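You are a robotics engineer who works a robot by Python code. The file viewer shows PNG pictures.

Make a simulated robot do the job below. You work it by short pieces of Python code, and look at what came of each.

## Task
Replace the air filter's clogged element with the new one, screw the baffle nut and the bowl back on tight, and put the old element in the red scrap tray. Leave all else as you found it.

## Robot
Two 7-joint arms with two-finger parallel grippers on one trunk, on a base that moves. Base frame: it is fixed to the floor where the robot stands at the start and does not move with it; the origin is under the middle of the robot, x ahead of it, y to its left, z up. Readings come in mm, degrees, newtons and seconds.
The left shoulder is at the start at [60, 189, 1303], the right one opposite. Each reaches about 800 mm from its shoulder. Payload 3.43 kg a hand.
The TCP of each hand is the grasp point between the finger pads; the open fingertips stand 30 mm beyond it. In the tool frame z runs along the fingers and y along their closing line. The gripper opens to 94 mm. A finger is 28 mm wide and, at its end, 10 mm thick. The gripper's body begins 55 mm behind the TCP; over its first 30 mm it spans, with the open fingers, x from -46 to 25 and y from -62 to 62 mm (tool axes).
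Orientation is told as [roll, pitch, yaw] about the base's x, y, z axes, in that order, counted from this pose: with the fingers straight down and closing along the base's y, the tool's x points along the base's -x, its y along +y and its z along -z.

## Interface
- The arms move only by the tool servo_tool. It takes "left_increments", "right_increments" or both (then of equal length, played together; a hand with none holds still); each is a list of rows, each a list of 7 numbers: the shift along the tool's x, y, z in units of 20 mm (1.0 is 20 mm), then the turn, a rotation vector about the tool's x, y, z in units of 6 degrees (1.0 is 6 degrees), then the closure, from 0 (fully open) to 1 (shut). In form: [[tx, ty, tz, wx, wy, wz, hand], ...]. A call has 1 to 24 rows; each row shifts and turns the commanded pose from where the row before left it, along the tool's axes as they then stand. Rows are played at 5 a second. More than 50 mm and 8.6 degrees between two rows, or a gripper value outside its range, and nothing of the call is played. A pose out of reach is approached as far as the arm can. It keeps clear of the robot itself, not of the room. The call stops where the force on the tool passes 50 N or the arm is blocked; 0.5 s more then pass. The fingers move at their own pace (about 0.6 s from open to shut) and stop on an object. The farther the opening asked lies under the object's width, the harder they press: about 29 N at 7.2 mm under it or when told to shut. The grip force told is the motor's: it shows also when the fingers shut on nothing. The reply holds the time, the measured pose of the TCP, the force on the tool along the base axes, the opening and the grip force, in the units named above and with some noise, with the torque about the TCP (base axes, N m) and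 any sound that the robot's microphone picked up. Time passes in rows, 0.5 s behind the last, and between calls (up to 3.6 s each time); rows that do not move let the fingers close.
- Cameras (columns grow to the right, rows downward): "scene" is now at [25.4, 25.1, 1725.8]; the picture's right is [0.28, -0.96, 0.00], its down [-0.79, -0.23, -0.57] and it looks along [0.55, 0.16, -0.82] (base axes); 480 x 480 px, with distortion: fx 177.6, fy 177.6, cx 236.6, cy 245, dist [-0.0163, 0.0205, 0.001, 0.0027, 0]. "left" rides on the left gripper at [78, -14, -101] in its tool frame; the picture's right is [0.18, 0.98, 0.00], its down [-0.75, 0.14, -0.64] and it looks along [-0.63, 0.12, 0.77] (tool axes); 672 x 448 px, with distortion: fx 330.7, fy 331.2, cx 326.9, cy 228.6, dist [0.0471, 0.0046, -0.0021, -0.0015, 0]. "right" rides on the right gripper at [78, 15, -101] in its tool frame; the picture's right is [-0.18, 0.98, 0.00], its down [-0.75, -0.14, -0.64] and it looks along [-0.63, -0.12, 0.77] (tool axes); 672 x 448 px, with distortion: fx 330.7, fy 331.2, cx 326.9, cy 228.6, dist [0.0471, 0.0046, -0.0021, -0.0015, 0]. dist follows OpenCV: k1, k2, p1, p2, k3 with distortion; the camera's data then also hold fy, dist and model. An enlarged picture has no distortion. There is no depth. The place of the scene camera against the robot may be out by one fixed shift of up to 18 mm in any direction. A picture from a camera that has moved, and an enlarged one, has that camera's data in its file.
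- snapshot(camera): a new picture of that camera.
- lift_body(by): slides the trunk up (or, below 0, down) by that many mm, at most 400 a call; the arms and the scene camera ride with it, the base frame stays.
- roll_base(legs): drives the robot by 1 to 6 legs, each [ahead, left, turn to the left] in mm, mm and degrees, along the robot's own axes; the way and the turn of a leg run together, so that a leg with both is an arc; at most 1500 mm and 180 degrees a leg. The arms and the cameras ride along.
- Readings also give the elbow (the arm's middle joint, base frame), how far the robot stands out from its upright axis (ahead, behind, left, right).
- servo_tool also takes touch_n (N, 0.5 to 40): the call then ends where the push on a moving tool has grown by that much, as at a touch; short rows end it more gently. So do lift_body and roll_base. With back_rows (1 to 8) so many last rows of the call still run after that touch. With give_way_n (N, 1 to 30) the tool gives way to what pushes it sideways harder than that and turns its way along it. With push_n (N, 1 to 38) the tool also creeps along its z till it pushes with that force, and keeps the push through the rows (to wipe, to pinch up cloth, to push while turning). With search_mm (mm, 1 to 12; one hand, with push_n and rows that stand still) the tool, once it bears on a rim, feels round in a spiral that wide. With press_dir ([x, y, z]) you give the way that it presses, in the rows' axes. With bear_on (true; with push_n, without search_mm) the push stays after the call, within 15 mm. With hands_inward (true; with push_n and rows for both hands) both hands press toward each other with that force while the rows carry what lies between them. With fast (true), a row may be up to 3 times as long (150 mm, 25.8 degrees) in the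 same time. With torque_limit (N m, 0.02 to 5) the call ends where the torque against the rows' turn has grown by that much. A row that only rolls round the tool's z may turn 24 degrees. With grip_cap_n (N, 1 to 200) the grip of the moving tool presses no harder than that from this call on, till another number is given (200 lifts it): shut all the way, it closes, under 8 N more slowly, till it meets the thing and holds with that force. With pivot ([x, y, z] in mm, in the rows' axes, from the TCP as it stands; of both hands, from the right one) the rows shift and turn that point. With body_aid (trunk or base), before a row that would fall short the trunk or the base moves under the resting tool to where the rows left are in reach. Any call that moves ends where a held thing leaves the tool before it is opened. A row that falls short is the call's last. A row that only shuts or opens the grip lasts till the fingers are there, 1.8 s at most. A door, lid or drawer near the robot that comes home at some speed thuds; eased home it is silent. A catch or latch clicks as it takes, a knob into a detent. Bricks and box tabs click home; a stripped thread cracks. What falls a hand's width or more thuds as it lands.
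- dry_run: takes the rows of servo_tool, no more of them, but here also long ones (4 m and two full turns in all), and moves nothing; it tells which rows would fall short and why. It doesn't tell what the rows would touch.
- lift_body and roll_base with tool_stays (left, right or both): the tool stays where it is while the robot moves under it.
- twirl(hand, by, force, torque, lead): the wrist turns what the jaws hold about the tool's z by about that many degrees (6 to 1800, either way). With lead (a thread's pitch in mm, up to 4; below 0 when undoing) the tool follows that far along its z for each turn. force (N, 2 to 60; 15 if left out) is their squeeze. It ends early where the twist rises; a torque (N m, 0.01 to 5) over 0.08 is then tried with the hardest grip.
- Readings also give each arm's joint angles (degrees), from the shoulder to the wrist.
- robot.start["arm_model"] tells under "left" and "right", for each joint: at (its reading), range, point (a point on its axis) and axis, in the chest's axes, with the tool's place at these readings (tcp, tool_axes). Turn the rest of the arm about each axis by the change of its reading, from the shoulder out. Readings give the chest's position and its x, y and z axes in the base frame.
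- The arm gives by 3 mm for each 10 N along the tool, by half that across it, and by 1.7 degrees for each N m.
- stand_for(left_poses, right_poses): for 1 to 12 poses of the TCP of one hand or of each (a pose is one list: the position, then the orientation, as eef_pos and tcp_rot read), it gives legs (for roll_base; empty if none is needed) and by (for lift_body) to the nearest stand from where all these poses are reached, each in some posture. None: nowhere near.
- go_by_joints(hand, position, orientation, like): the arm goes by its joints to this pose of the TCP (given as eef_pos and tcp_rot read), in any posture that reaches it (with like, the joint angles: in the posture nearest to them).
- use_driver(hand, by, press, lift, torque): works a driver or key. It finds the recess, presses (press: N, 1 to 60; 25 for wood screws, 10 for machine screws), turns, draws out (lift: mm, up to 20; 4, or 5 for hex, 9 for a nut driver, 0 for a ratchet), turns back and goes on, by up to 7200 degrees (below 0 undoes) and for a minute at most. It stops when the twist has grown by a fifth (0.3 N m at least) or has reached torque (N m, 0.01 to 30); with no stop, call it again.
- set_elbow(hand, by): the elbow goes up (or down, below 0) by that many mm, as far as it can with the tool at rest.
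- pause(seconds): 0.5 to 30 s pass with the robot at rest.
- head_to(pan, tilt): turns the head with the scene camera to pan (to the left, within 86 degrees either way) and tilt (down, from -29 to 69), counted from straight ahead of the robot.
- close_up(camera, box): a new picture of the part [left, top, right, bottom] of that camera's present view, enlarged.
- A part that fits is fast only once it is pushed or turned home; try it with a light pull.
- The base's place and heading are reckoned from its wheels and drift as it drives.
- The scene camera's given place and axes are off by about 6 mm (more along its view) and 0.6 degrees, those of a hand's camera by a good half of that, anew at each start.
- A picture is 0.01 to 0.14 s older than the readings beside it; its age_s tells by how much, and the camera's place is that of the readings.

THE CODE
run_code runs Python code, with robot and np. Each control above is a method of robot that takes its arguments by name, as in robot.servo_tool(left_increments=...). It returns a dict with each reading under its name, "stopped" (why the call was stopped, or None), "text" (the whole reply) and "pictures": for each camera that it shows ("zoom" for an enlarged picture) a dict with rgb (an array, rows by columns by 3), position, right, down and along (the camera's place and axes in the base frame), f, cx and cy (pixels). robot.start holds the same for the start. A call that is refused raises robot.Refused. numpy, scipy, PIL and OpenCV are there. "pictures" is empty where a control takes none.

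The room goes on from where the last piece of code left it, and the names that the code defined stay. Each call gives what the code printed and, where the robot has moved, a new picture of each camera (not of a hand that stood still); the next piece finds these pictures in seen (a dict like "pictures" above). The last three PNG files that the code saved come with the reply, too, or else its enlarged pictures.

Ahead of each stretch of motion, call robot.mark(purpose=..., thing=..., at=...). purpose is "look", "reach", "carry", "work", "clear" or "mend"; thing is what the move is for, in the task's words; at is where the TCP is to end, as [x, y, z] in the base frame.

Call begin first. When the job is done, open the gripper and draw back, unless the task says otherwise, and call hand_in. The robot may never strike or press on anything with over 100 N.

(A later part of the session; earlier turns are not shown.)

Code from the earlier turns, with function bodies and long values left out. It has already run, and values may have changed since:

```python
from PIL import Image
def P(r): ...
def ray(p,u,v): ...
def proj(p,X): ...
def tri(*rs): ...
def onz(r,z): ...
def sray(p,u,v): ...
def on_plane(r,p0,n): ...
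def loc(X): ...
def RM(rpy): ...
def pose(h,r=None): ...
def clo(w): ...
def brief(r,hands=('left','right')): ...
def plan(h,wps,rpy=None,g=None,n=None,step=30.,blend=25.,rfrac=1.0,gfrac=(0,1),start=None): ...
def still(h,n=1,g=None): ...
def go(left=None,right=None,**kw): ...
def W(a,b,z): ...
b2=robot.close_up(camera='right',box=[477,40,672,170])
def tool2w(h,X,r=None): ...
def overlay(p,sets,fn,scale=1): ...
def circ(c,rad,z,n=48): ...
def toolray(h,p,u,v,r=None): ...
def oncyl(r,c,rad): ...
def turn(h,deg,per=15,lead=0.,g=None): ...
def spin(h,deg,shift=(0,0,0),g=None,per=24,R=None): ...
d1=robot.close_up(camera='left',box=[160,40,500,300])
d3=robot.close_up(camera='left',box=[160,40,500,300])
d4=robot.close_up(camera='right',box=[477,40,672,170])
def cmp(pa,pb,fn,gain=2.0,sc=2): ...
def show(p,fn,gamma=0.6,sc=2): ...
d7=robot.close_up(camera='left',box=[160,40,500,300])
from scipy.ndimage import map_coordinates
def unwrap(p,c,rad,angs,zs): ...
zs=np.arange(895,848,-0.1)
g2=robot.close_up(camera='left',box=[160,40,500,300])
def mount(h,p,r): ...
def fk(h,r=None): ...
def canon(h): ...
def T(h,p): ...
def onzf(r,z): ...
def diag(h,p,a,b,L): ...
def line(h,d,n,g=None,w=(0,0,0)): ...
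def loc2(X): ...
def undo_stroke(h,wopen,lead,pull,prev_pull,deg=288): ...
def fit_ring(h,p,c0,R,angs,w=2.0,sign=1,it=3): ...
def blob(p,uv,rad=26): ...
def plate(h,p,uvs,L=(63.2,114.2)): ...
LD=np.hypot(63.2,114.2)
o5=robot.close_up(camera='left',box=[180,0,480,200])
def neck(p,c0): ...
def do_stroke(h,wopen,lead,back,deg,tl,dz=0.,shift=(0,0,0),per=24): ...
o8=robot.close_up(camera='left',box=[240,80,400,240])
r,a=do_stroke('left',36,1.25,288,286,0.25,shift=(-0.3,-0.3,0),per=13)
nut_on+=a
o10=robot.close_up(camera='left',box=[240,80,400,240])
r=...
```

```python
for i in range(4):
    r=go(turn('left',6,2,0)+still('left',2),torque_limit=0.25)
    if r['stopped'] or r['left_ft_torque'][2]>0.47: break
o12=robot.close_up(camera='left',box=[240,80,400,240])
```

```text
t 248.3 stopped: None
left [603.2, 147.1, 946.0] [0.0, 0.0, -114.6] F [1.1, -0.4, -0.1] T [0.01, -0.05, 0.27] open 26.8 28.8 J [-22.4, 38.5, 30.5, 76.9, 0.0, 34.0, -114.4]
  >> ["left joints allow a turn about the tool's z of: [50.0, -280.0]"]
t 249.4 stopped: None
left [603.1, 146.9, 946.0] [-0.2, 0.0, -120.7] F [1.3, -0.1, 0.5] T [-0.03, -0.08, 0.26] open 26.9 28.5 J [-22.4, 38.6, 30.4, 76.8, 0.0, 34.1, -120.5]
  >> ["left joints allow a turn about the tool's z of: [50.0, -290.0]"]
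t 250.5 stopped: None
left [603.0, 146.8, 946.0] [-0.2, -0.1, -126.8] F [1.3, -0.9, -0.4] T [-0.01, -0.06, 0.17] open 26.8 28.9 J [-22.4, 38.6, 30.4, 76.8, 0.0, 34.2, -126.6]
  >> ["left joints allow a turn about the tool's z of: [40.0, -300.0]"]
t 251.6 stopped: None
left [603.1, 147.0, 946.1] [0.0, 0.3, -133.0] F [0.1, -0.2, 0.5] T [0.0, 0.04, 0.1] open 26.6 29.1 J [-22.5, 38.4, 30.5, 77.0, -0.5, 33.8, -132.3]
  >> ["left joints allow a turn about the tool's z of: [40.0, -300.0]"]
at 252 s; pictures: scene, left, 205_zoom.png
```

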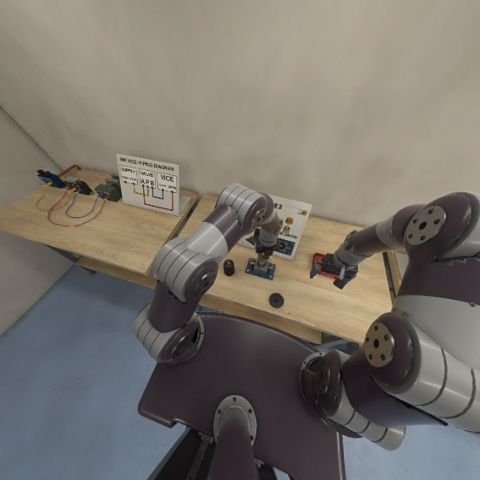

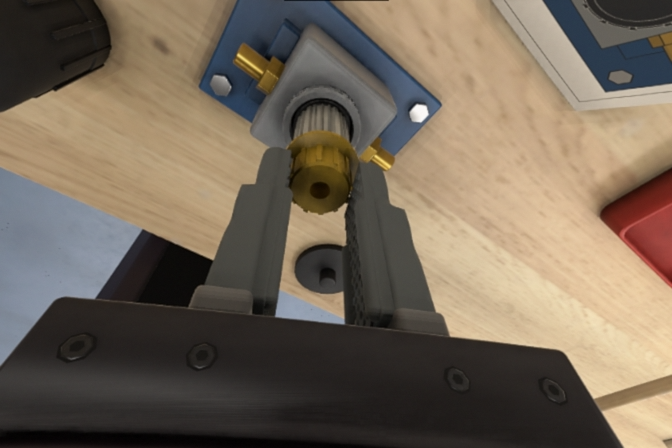

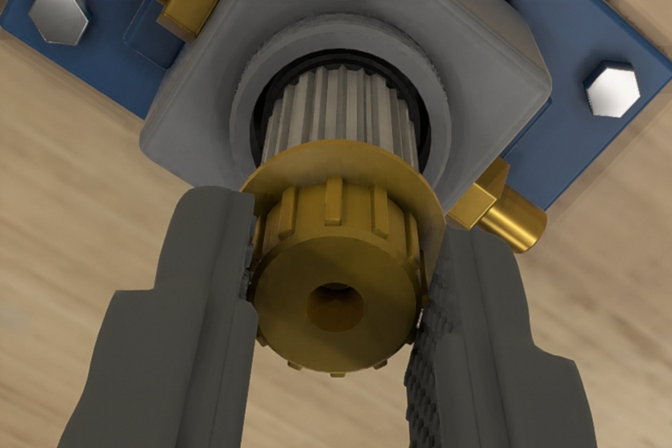

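```python
robot.mark(purpose='clear',thing='baffle nut',at=list(W(0,0,995)))
r=go(still('left',1,clo(42))+line('left',[0,0,-22],2,g=None)[:0])
o13=robot.close_up(camera='left',box=[240,80,400,240])
BP=np.array([493.0,265.0,0])
robot.mark(purpose='reach',thing='bowl',at=list(BP+[0,0,872.5]))
p,_=pose('left')
rows=plan('left',[p+[0,0,60],BP+[0,0,1005],BP+[0,0,955]],[0.1,0.1,20.3],g=clo(72),gfrac=(0.2,0.7),n=24,blend=28)
print(max(np.linalg.norm(x[3:6])*6 for x in rows),robot.dry_run(left_increments=rows)['text'])
r=go(rows)
q1=robot.close_up(camera='left',box=[160,0,500,260])
q2=robot.close_up(camera='scene',box=[243,242,283,282])
```

```text
t 252.2 stopped: None
left [602.2, 148.3, 945.3] [0.0, 0.2, -133.0] F [0.0, 0.1, 0.9] T [0.01, 0.04, 0.04] open 42.3 0.0 J [-22.5, 38.4, 30.5, 77.0, -0.5, 33.9, -132.3]
  >> ["left joints allow a turn about the tool's z of: [40.0, -300.0]"]
7.767972428464308 every row is in reach
t 257.4 stopped: None
left [494.7, 267.3, 954.8] [0.0, 0.4, 20.4] F [-0.2, -0.3, -0.3] T [-0.01, 0.01, 0.01] open 71.7 0.0 J [-2.9, 22.8, 39.1, 95.8, 0.1, 22.6, 0.9]
  >> ["left joints allow a turn about the tool's z of: [170.0, -170.0]"]
at 257 s; pictures: scene, left, 208_zoom.png, 211_zoom.png, 212_zoom.png
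```

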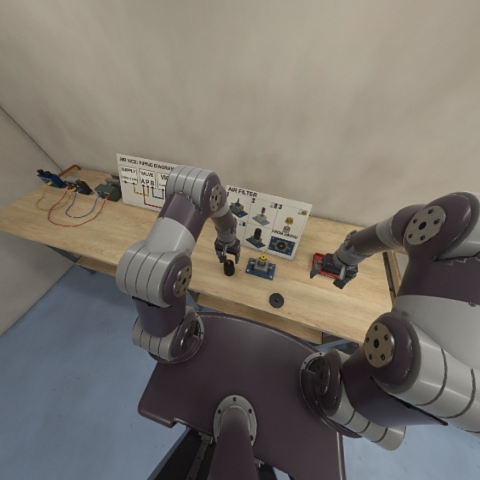

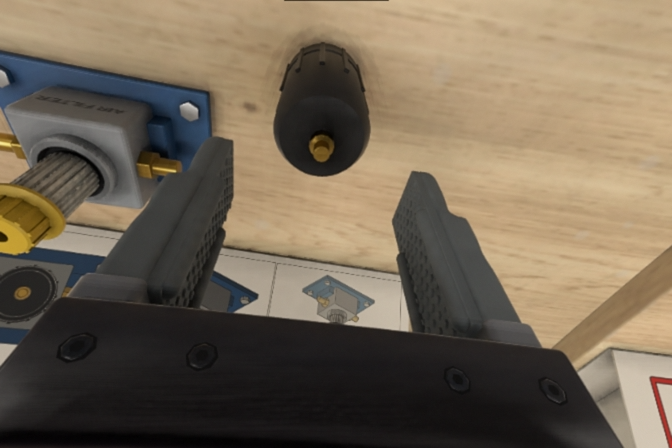

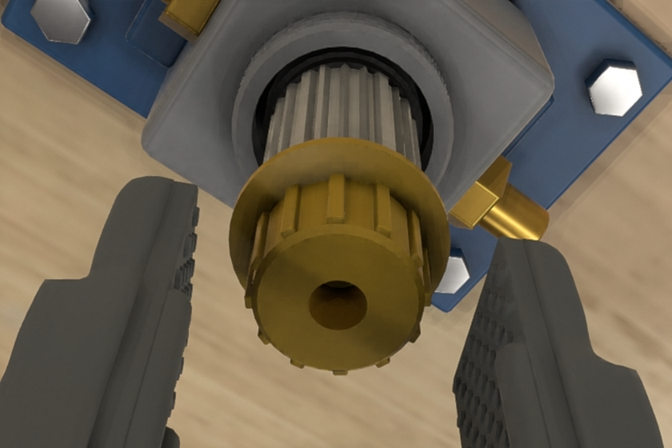

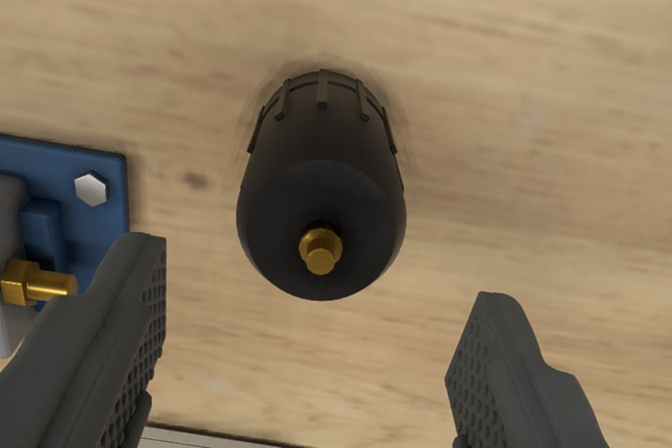

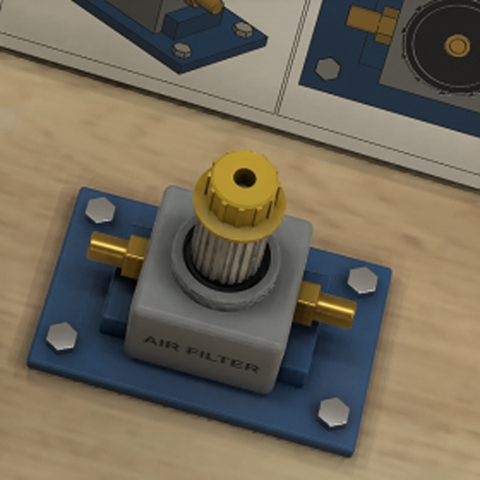

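```python
AA=np.arange(100,261,5)
def bowl(p,c0): return fit_ring('left',p,c0,25.,AA,w=2.5,it=4)
for nm,p,c0 in [('d1',d1,[0,-3,-14]),('d3',d3,[0,-3,-14]),('g2',g2,[0,-3,-14]),('now',q1,[2,-3,68])]:
    print(nm,bowl(p,c0))
print('tip',onzf(ray(T('left',q1),320,262),44.3).round(2),'g2',onzf(ray(T('left',g2),311,427),-38).round(2))
c,_=bowl(q1,[2,-3,68]);overlay(T('left',q1),[(circ(c,25,c[2]),(255,0,0))],'f1.png',2)
c,_=bowl(g2,[0,-3,-14]);overlay(T('left',g2),[(circ(c,25,c[2]),(255,0,0))],'f2.png',2)
```

```text
d1 (array([  5.91,  -3.69, -20.62]), np.float64(0.358))
d3 (array([  7.87,  -3.61, -21.08]), np.float64(0.512))
g2 (array([  5.17,  -3.64, -18.86]), np.float64(0.467))
now (array([ 3.3 , -2.99, 65.32]), np.float64(0.177))
tip [ 2.8  -2.79 44.3 ] g2 [  2.55  -3.2  -38.  ]
at 257 s; pictures: f1.png, f2.png
```

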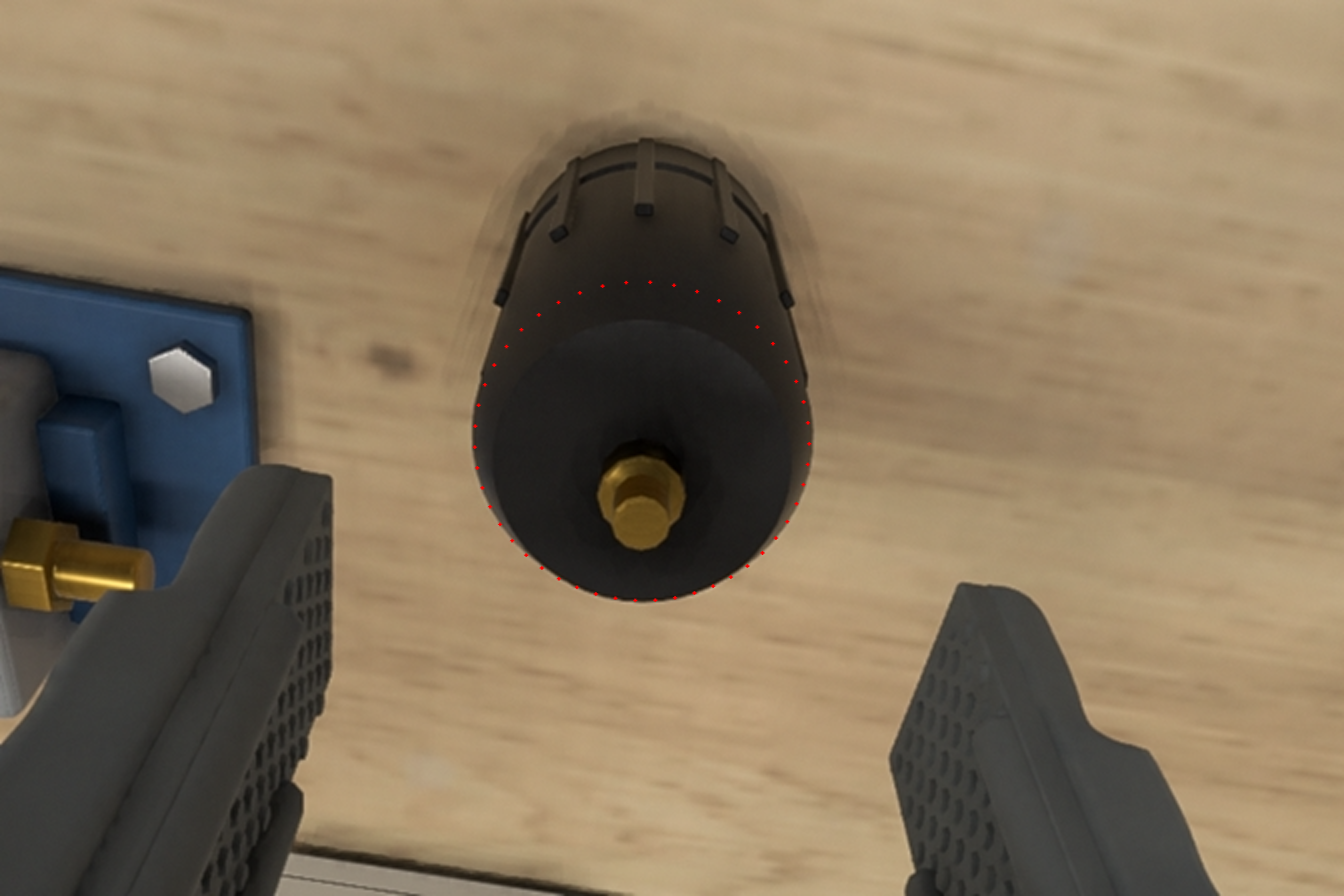

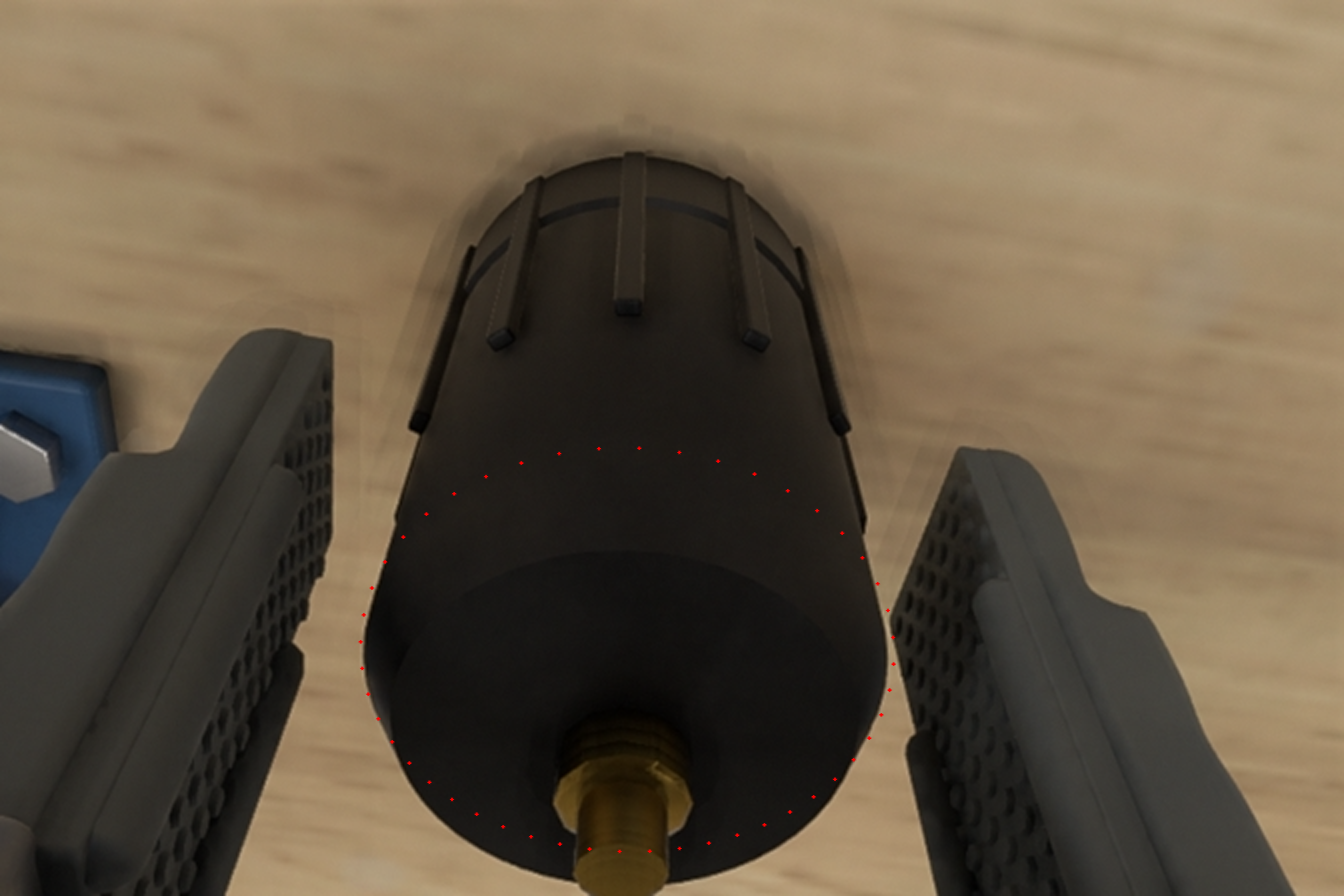

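```python
R=pose('left')[1]
d=R.T@np.array([0,0,-82.3])*0+np.array([1.2,0.2,82.3])
r=go(line('left',d,6,g=clo(68)))
q3=robot.close_up(camera='left',box=[160,40,500,300])
r=go(still('left',2,1.0))
q4=robot.close_up(camera='left',box=[160,40,500,300])
cmp(d7,q4,'f1.png',3)
```

```text
t 259.3 stopped: None
left [491.8, 265.1, 872.3] [0.1, 0.5, 20.1] F [0.7, 0.0, -0.1] T [-0.01, -0.03, 0.01] open 68.2 0.1 J [-2.9, 35.7, 42.9, 88.1, -0.6, 13.7, 1.5]
  >> ["left joints allow a turn about the tool's z of: [170.0, -170.0]"]
t 260.3 stopped: None
left [491.7, 265.3, 872.4] [-0.1, 0.2, 20.3] F [0.1, -0.2, 0.9] T [-0.05, 0.02, -0.03] open 53.0 28.5 J [-2.8, 35.6, 43.0, 88.3, 0.6, 13.3, 0.2]
  >> ["left joints allow a turn about the tool's z of: [170.0, -170.0]"]
at 260 s; pictures: scene, left, f1.png
```

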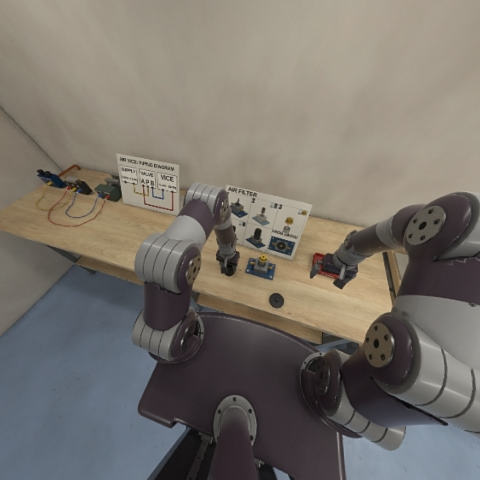

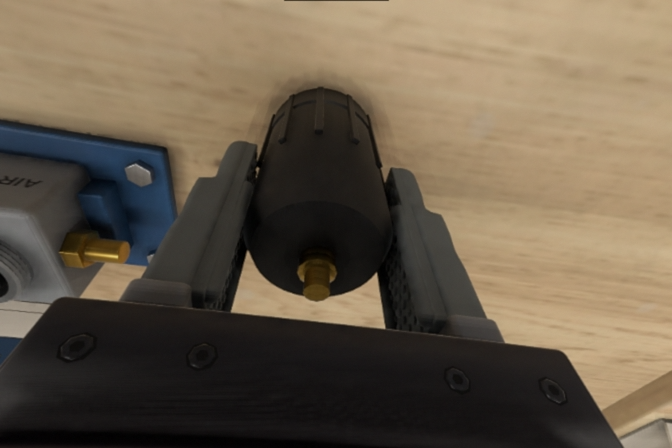

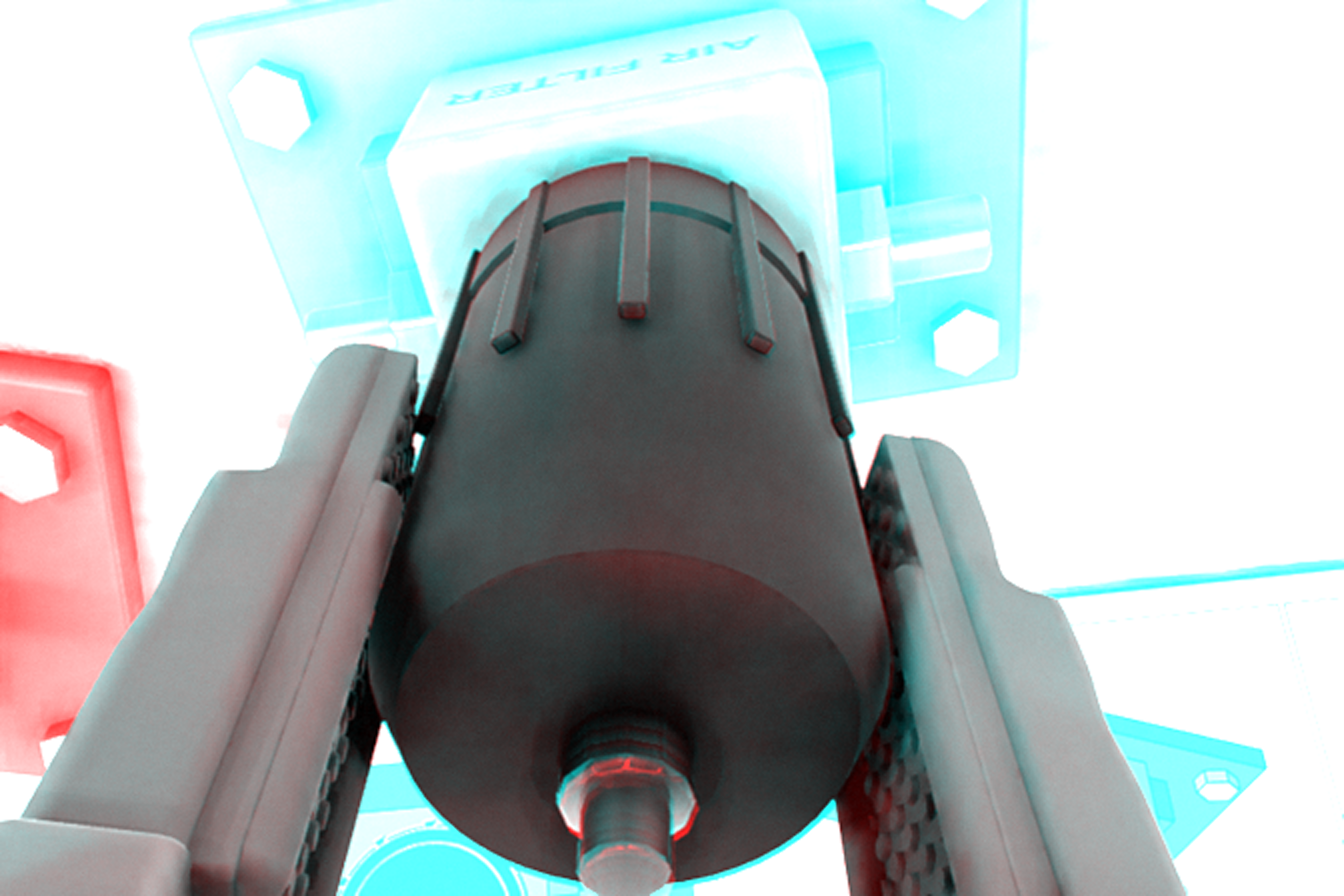

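```python
BT=np.array([603.2,148.3,0])
robot.mark(purpose='carry',thing='bowl',at=list(BT+[0,0,930]))
p,_=pose('left')
rows=plan('left',[p+[0,0,148],BT+[0,0,1022],BT+[0,0,1003]],[0,0,157],n=23,blend=30)
print(max(np.linalg.norm(x[3:6])*6 for x in rows),robot.dry_run(left_increments=rows)['text'])
r=go(rows)
s1=robot.close_up(camera='left',box=[180,0,480,200])
s2=robot.close_up(camera='scene',box=[243,232,283,272])
```

```text
7.217253287265878 every row is in reach
t 265.4 stopped: None
left [604.8, 147.2, 1002.6] [-0.2, -0.2, 156.6] F [0.4, 0.2, -0.5] T [0.0, 0.01, -0.01] open 53.0 28.9 J [-22.6, 32.4, 27.2, 79.9, -0.3, 40.5, 157.3]
  >> ["left joints allow a turn about the tool's z of: [330.0, -10.0]"]
at 265 s; pictures: scene, left, 221_zoom.png, 222_zoom.png
```

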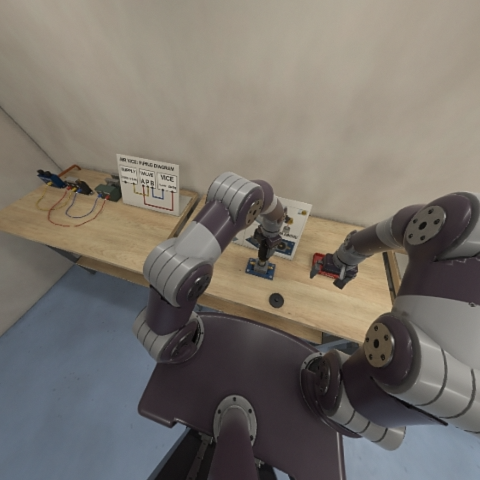

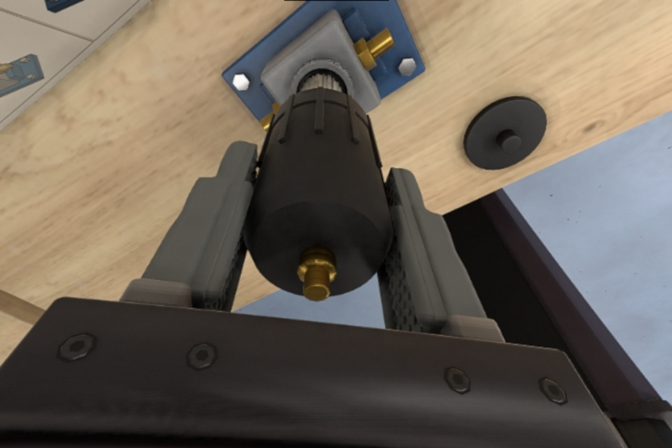

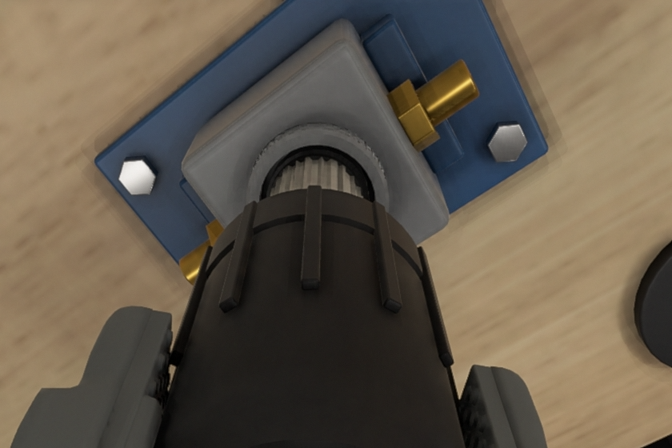

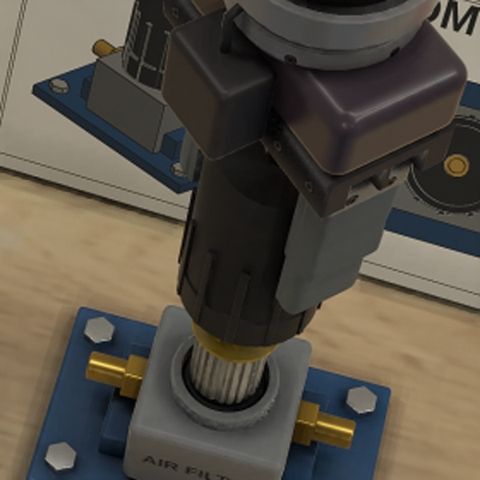

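```python
print('now',diag('left',s1,blob(s1,(136,177)),blob(s1,(508,143)),LD))
print('d7',diag('left',d7,blob(d7,(135,53)),blob(d7,(483,169)),LD),'d1',diag('left',d1,(152,155),blob(d1,(508,64)),LD),'d3',diag('left',d3,blob(d3,(136,58)),blob(d3,(484,169)),LD))
print('o5',diag('left',o5,blob(o5,(104,217)),blob(o5,(538,180)),LD))
print(pose('left')[1].T@(BT+[0,0,930]-pose('left')[0]))
```

```text
now [  1.72  -3.04 176.71]
d7 [  1.87  -3.52 105.13] d1 [  3.41  -3.26 104.7 ] d3 [  1.42  -3.4  105.13]
o5 [  3.82  -3.44 128.77]
[-1.65183718 -0.12064822 72.60707182]
at 265 s; pictures: none, as the robot has not moved
```

```python
r=go(line('left',[0,0.4,60],7))
s3=robot.close_up(camera='left',box=[160,0,500,227])
q=T('left',s3)
def diag_auto(p,guess,ang):
    # expected pixels of the two visible bolts from the present pose, then their blobs
    B2=[W(-31.6,57.1,819),W(31.6,-57.1,819),W(-31.6,-57.1,819),W(31.6,57.1,819)]
    return proj(p,np.array(B2)).round()
print(diag_auto(s3,0,0))
```

```text
t 267.1 stopped: None
left [603.5, 146.7, 942.7] [-0.2, -0.2, 156.6] F [-0.1, 0.4, 0.0] T [0.03, 0.01, 0.02] open 53.0 28.8 J [-22.7, 39.4, 29.8, 77.0, -0.4, 33.8, 157.4]
  >> ["left joints allow a turn about the tool's z of: [330.0, -10.0]"]
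[[250. 346.]
 [425. -12.]
 [519. 178.]
 [134. 215.]]
at 267 s; pictures: scene, left, 225_zoom.png
```

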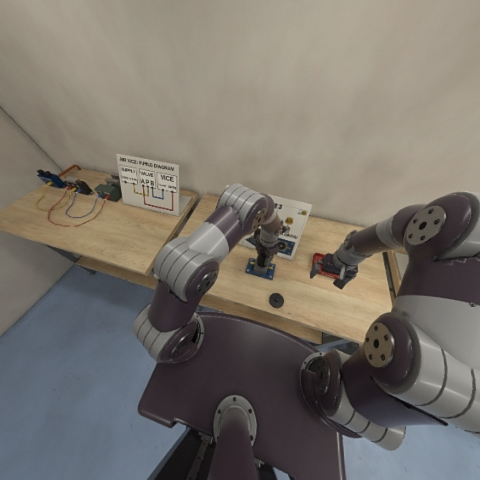

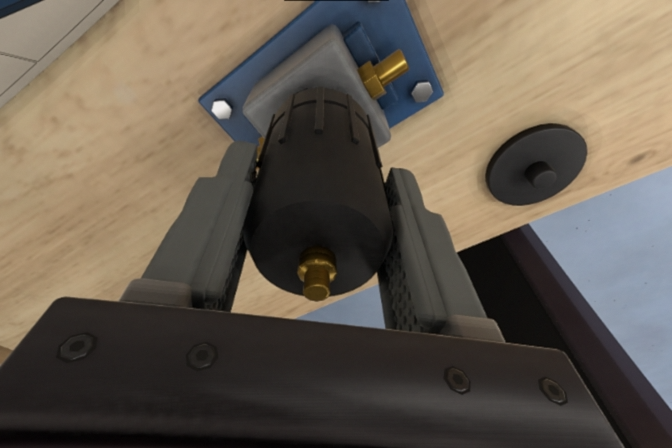

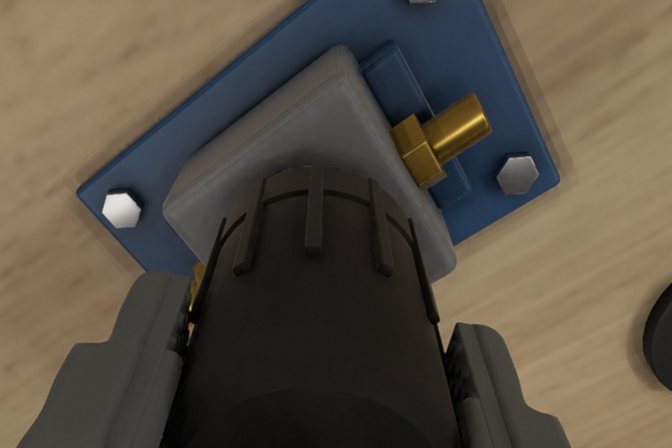

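```python
c=diag('left',s3,blob(s3,(121,210)),blob(s3,(518,174)),LD);print(c)
dx,dy=c[0]-3.2,c[1]+3.35
print(dx,dy)
if abs(dx)<2.5 and abs(dy)<2.5:
    r=go([[dx/20,dy/20,0.15,0,0,0,1.0],[0,0,0.15,0,0,0,1.0]]+[[0,0,0.075,0,0,0,1.0]]*10,touch_n=4)
    s4=robot.close_up(camera='left',box=[160,0,500,227])
    s5=robot.close_up(camera='right',box=[477,40,672,170])
```

```text
[  1.9   -4.35 117.68]
-1.3000000000000003 -0.9999999999999996
t 269.4 stopped: stopped in row 9 (left hand): the force on the tool changed by as much as was asked; the commanded pose now lies on the row's line, as far along as the tool got
left [604.0, 148.3, 930.5] [-0.2, -0.1, 156.5] F [0.2, 0.5, -0.5] T [-0.02, -0.04, -0.01] open 53.0 28.6 J [-22.4, 40.8, 30.3, 76.3, -0.3, 32.5, 157.1]
  >> ["left joints allow a turn about the tool's z of: [330.0, -10.0]", "stopped in row 9 (left hand): the force on the tool changed by as much as was asked; the commanded pose now lies on the row's line, as far along as the tool got"]
at 269 s; pictures: scene, left, 228_zoom.png, 229_zoom.png
```

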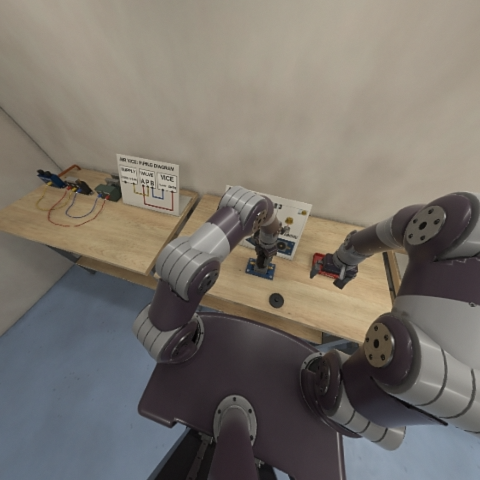

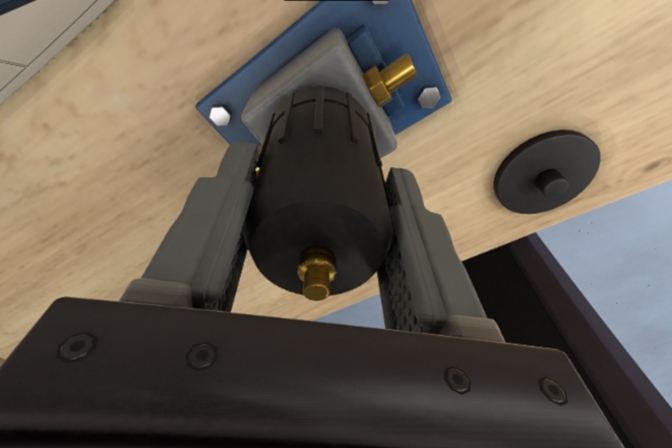

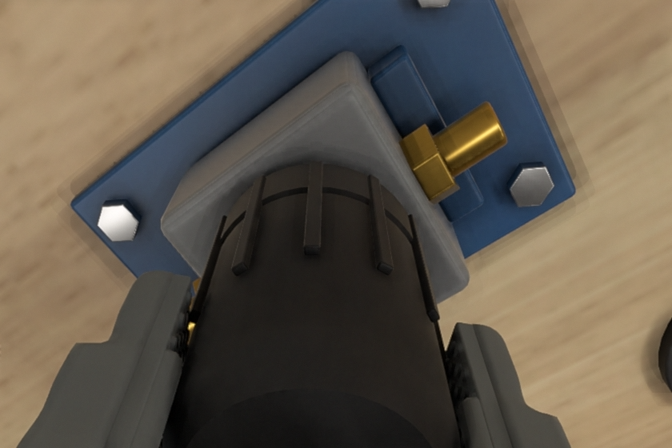

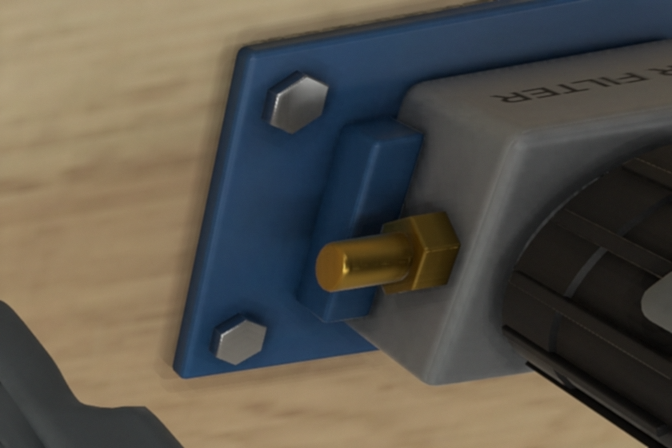

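```python
print(diag('left',s4,blob(s4,(118,221)),blob(s4,(532,186)),LD))
robot.mark(purpose='work',thing='bowl',at=list(W(0,0,923)))
r=go([[0,0,0.06,0,0,0,1.0]]+turn('left',48,12,2)+turn('left',240,20,2)+still('left',2),torque_limit=0.35)
bowl_on=288
if not r['stopped']:
    r=go([[0,0,-0.15,0,0,0,1.0]]+still('left',2))
s6=robot.close_up(camera='right',box=[477,40,672,170])
def ring_z(p,bolts):
    X=[onzf(ray(p,*blob(p,uv)),819) for uv in bolts]; m=(X[0]+X[1])/2; u=(X[1]-X[0])/np.linalg.norm(X[1]-X[0]); c=m+57.1*np.array([-u[1],u[0],0])
    g=np.array(P(p)['rgb']).astype(float).mean(2); an=np.arange(-130,-20,0.5)
    Y=np.array([[c[0]+25.5*np.cos(a),c[1]+25.5*np.sin(a),z] for z in zs for a in np.radians(an)]); uv=proj(p,Y)
    return map_coordinates(g,[uv[:,1],uv[:,0]],order=1).reshape(len(zs),len(an))
def strip(lst):
    im=np.hstack([ring_z(p,b) for p,b in lst]); Image.fromarray((255*np.clip(im/140,0,1)**0.7).astype(np.uint8)).save('f1.png')
b_old=[(283,123),(229,356)]; b_new=[(298,103),(239,340)]
strip([(b2,b_old),(d4,b_old),(s5,b_new),(s6,b_new)])
```

```text
[  2.54  -2.72 105.99]
t 273.2 stopped: None
left [604.2, 148.7, 929.6] [0.0, 0.0, -131.3] F [1.2, 0.2, 2.0] T [-0.02, -0.03, 0.07] open 53.0 28.8 J [-22.3, 41.2, 30.3, 76.1, 0.1, 32.5, -131.2]
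  >> ["left joints allow a turn about the tool's z of: [40.0, -300.0]"]
t 273.9 stopped: None
left [604.1, 148.7, 929.6] [0.0, 0.0, -131.1] F [4.3, 1.8, -4.8] T [0.01, -0.07, -0.02] open 53.0 29.0 J [-22.4, 40.8, 30.4, 76.4, 0.0, 32.2, -131.0]
  >> ["left joints allow a turn about the tool's z of: [40.0, -300.0]"]
at 274 s; pictures: scene, left, f1.png
```

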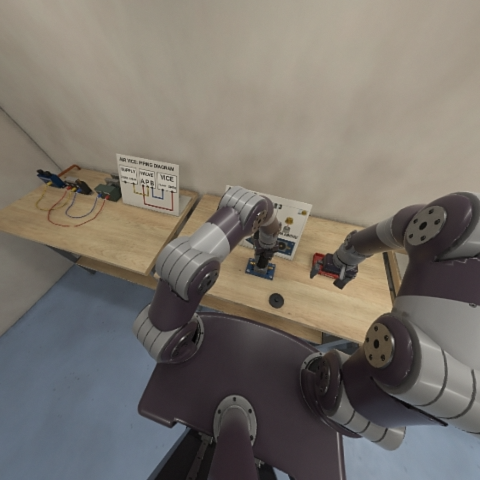

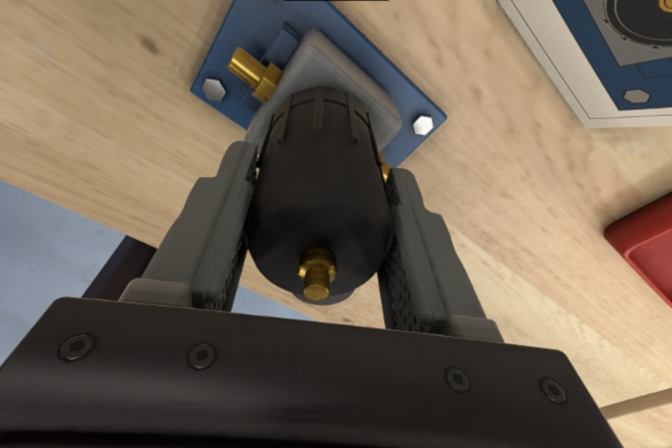

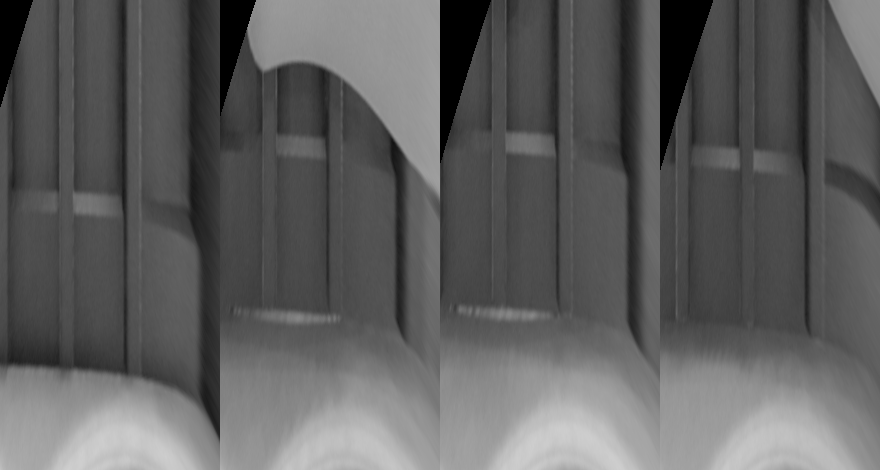

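```python
r=go([[0,0,0.09,0,0,0,1.0]])
for i in range(2):
    r,a=do_stroke('left',65,2.0,288,288,0.35); bowl_on+=a; print(bowl_on)
    if r['stopped']: break
s7=robot.close_up(camera='right',box=[477,40,672,170])
strip([(b2,b_old),(s5,b_new),(s6,b_new),(s7,b_new)])
```

```text
t 274.4 stopped: None
left [604.1, 148.7, 929.6] [0.0, 0.0, -131.1] F [1.1, 1.1, -0.2] T [-0.03, -0.02, -0.06] open 53.0 28.1 J [-22.3, 41.1, 30.3, 76.2, 0.0, 32.4, -131.1]
  >> ["left joints allow a turn about the tool's z of: [40.0, -300.0]"]
t 278.5 stopped: None
left [601.8, 149.0, 927.9] [0.0, -0.3, 157.0] F [-1.1, 2.7, -0.5] T [0.01, -0.04, 0.02] open 53.7 28.5 J [-22.4, 41.1, 30.3, 76.2, -0.4, 32.5, 157.6]
  >> ["left joints allow a turn about the tool's z of: [330.0, -10.0]"]
t 281.6 stopped: None
left [602.8, 146.7, 927.9] [-0.2, -0.3, -131.3] F [-0.8, -2.2, 0.5] T [-0.02, -0.07, 0.04] open 53.7 29.1 J [-22.3, 41.3, 30.4, 76.0, 0.2, 32.4, -131.3]
  >> ["left joints allow a turn about the tool's z of: [40.0, -300.0]"]
576.3
t 285.7 stopped: None
left [603.7, 147.9, 927.0] [0.1, -0.2, 156.8] F [0.8, 0.1, -0.2] T [-0.02, -0.07, -0.04] open 53.7 28.9 J [-22.3, 41.1, 30.6, 75.8, -0.1, 32.5, 157.1]
  >> ["left joints allow a turn about the tool's z of: [330.0, -10.0]"]
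t 288.7 stopped: None
left [602.9, 147.2, 926.0] [0.0, -0.2, -131.7] F [2.6, -2.2, -0.3] T [-0.01, -0.03, 0.06] open 53.7 29.9 J [-22.3, 41.2, 30.7, 76.0, 0.3, 32.1, -131.8]
  >> ["left joints allow a turn about the tool's z of: [40.0, -300.0]"]
864.8
at 289 s; pictures: scene, left, f1.png
```

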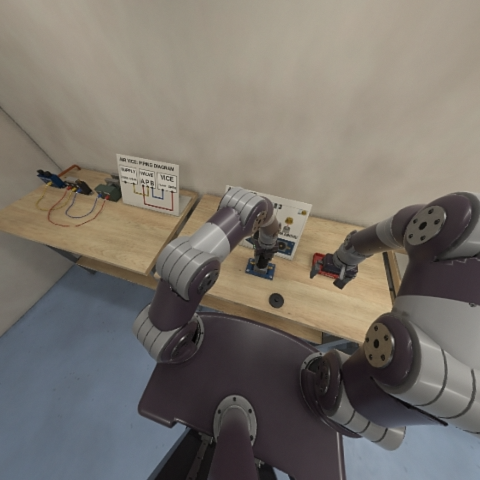

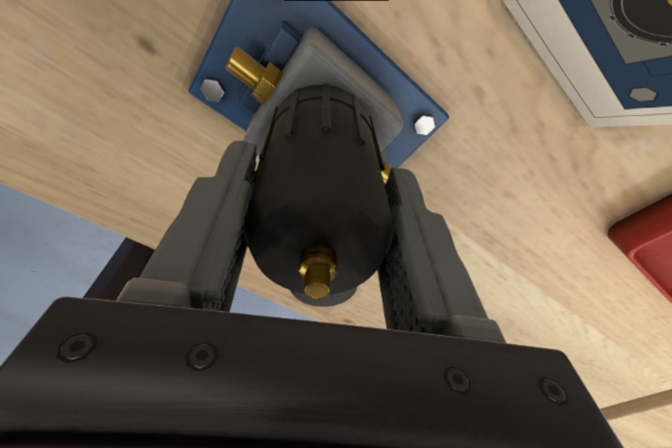

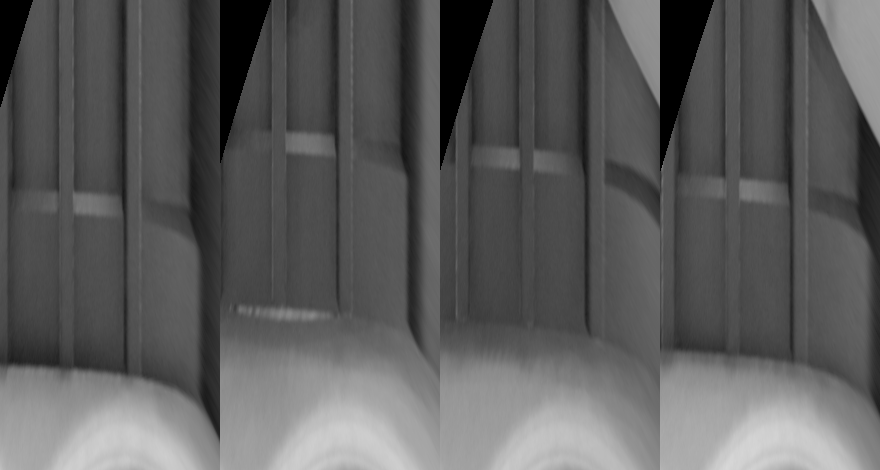

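```python
r,a=do_stroke('left',65,2.0,288,286,0.35,per=13); bowl_on+=a; print(bowl_on)
s8=robot.close_up(camera='right',box=[477,40,672,170])
t0=robot.close_up(camera='left',box=[160,40,500,300])
strip([(b2,b_old),(s7,b_new),(s8,b_new)])
```

```text
t 292.8 stopped: None
left [602.9, 148.1, 925.9] [0.1, -0.1, 156.7] F [1.4, 0.6, 0.6] T [-0.04, -0.01, -0.02] open 52.5 29.1 J [-22.3, 41.3, 30.7, 75.8, 0.1, 32.3, 156.7]
  >> ["left joints allow a turn about the tool's z of: [330.0, -10.0]"]
t 296.8 stopped: stopped in row 18 (left hand): the torque grew by the amount asked; the commanded pose is now the measured one
left [602.6, 148.2, 925.1] [0.2, 0.1, -56.7] F [0.4, 2.1, -0.1] T [0.09, -0.02, -0.35] open 52.6 28.7 J [-22.4, 41.3, 30.8, 75.8, -0.2, 31.7, -56.2]
  >> ["left joints allow a turn about the tool's z of: [110.0, -220.0]", 'stopped in row 18 (left hand): the torque grew by the amount asked; the commanded pose is now the measured one']
1078.1999999999998
at 297 s; pictures: scene, left, f1.png
```

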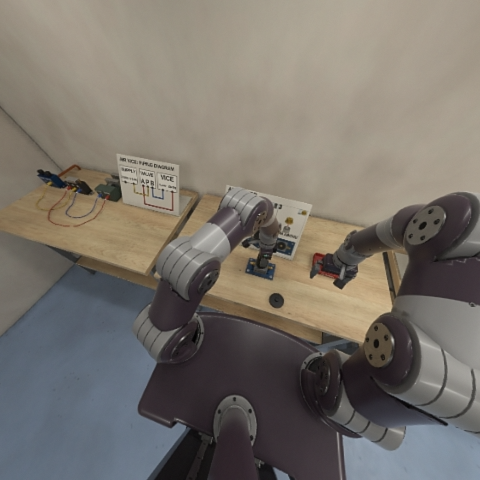

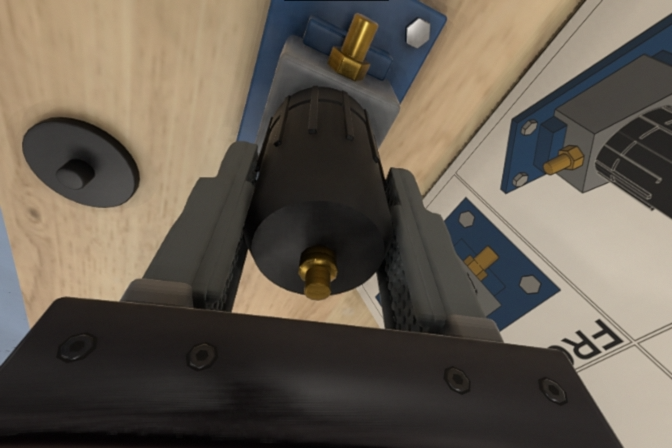

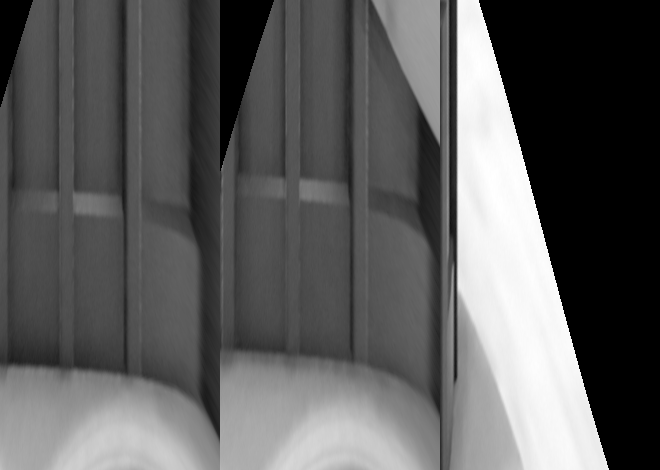

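```python
for i in range(6):
    r=go(turn('left',6,2,0)+still('left',2),torque_limit=1.3)
    if r['stopped'] or r['left_ft_torque'][2]>0.95: break
t1=robot.close_up(camera='left',box=[160,40,500,300])
s9=robot.close_up(camera='right',box=[477,40,672,170])
cmp(t0,t1,'f2.png',3,1)
Image.fromarray(P(s9)['rgb']).save('f3.png')
```

```text
t 298.7 stopped: None
left [602.5, 148.4, 925.1] [0.2, 0.0, -60.2] F [0.7, 1.2, -0.1] T [-0.01, -0.01, 0.99] open 52.6 29.3 J [-22.4, 41.4, 30.8, 75.8, -0.2, 31.8, -59.8]
  >> ["left joints allow a turn about the tool's z of: [110.0, -230.0]"]
at 299 s; pictures: scene, left, f2.png, f3.png
```

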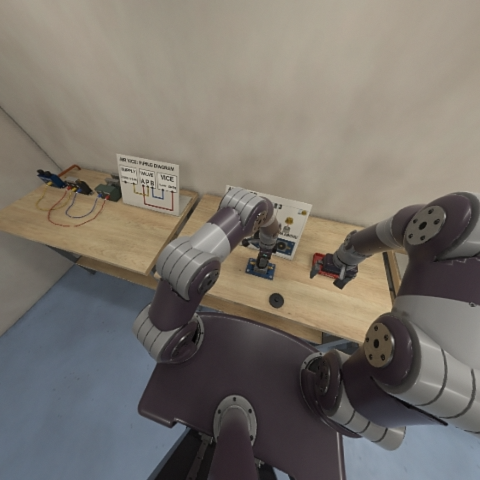

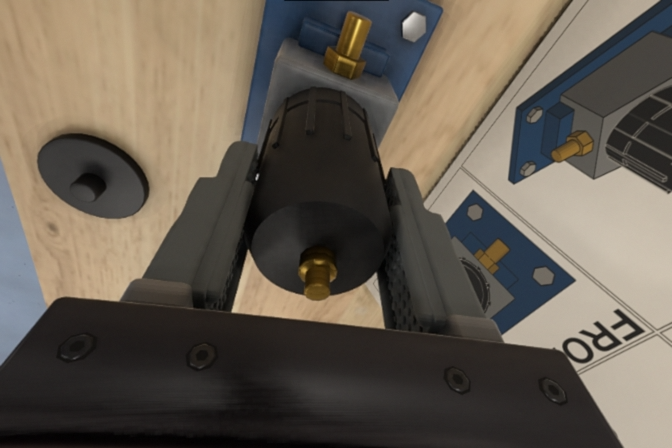

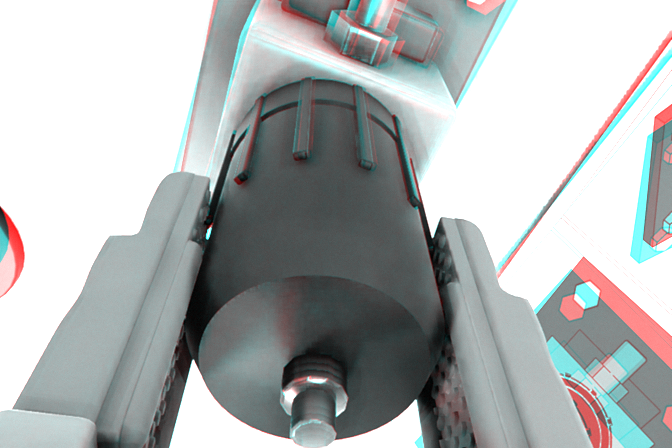

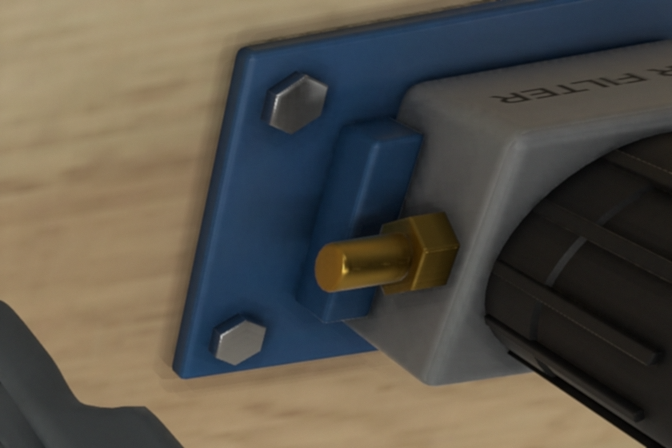

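```python
def ring_z2(p,uvs):
    X=[onzf(ray(p,*uv),819) for uv in uvs]; m=(X[0]+X[1])/2; u=(X[1]-X[0])/np.linalg.norm(X[1]-X[0]); c=m+57.1*np.array([-u[1],u[0],0])
    g=np.array(P(p)['rgb']).astype(float).mean(2); an=np.arange(-130,-20,0.5)
    Y=np.array([[c[0]+25.5*np.cos(a),c[1]+25.5*np.sin(a),z] for z in zs for a in np.radians(an)]); uv=proj(p,Y)
    return map_coordinates(g,[uv[:,1],uv[:,0]],order=1).reshape(len(zs),len(an))
im=np.hstack([ring_z2(b2,[(283.5,123),(229.5,356)]),ring_z2(s7,[(299,103),(240,340)]),ring_z2(s8,[(298,104),(239,341)]),ring_z2(s9,[(298,104),(239,341)])])
Image.fromarray((255*np.clip(im/140,0,1)**0.7).astype(np.uint8)).save('f1.png')
cmp(s8,s9,'f2.png',2.5)
```

```text
at 299 s; pictures: f1.png, f2.png
```

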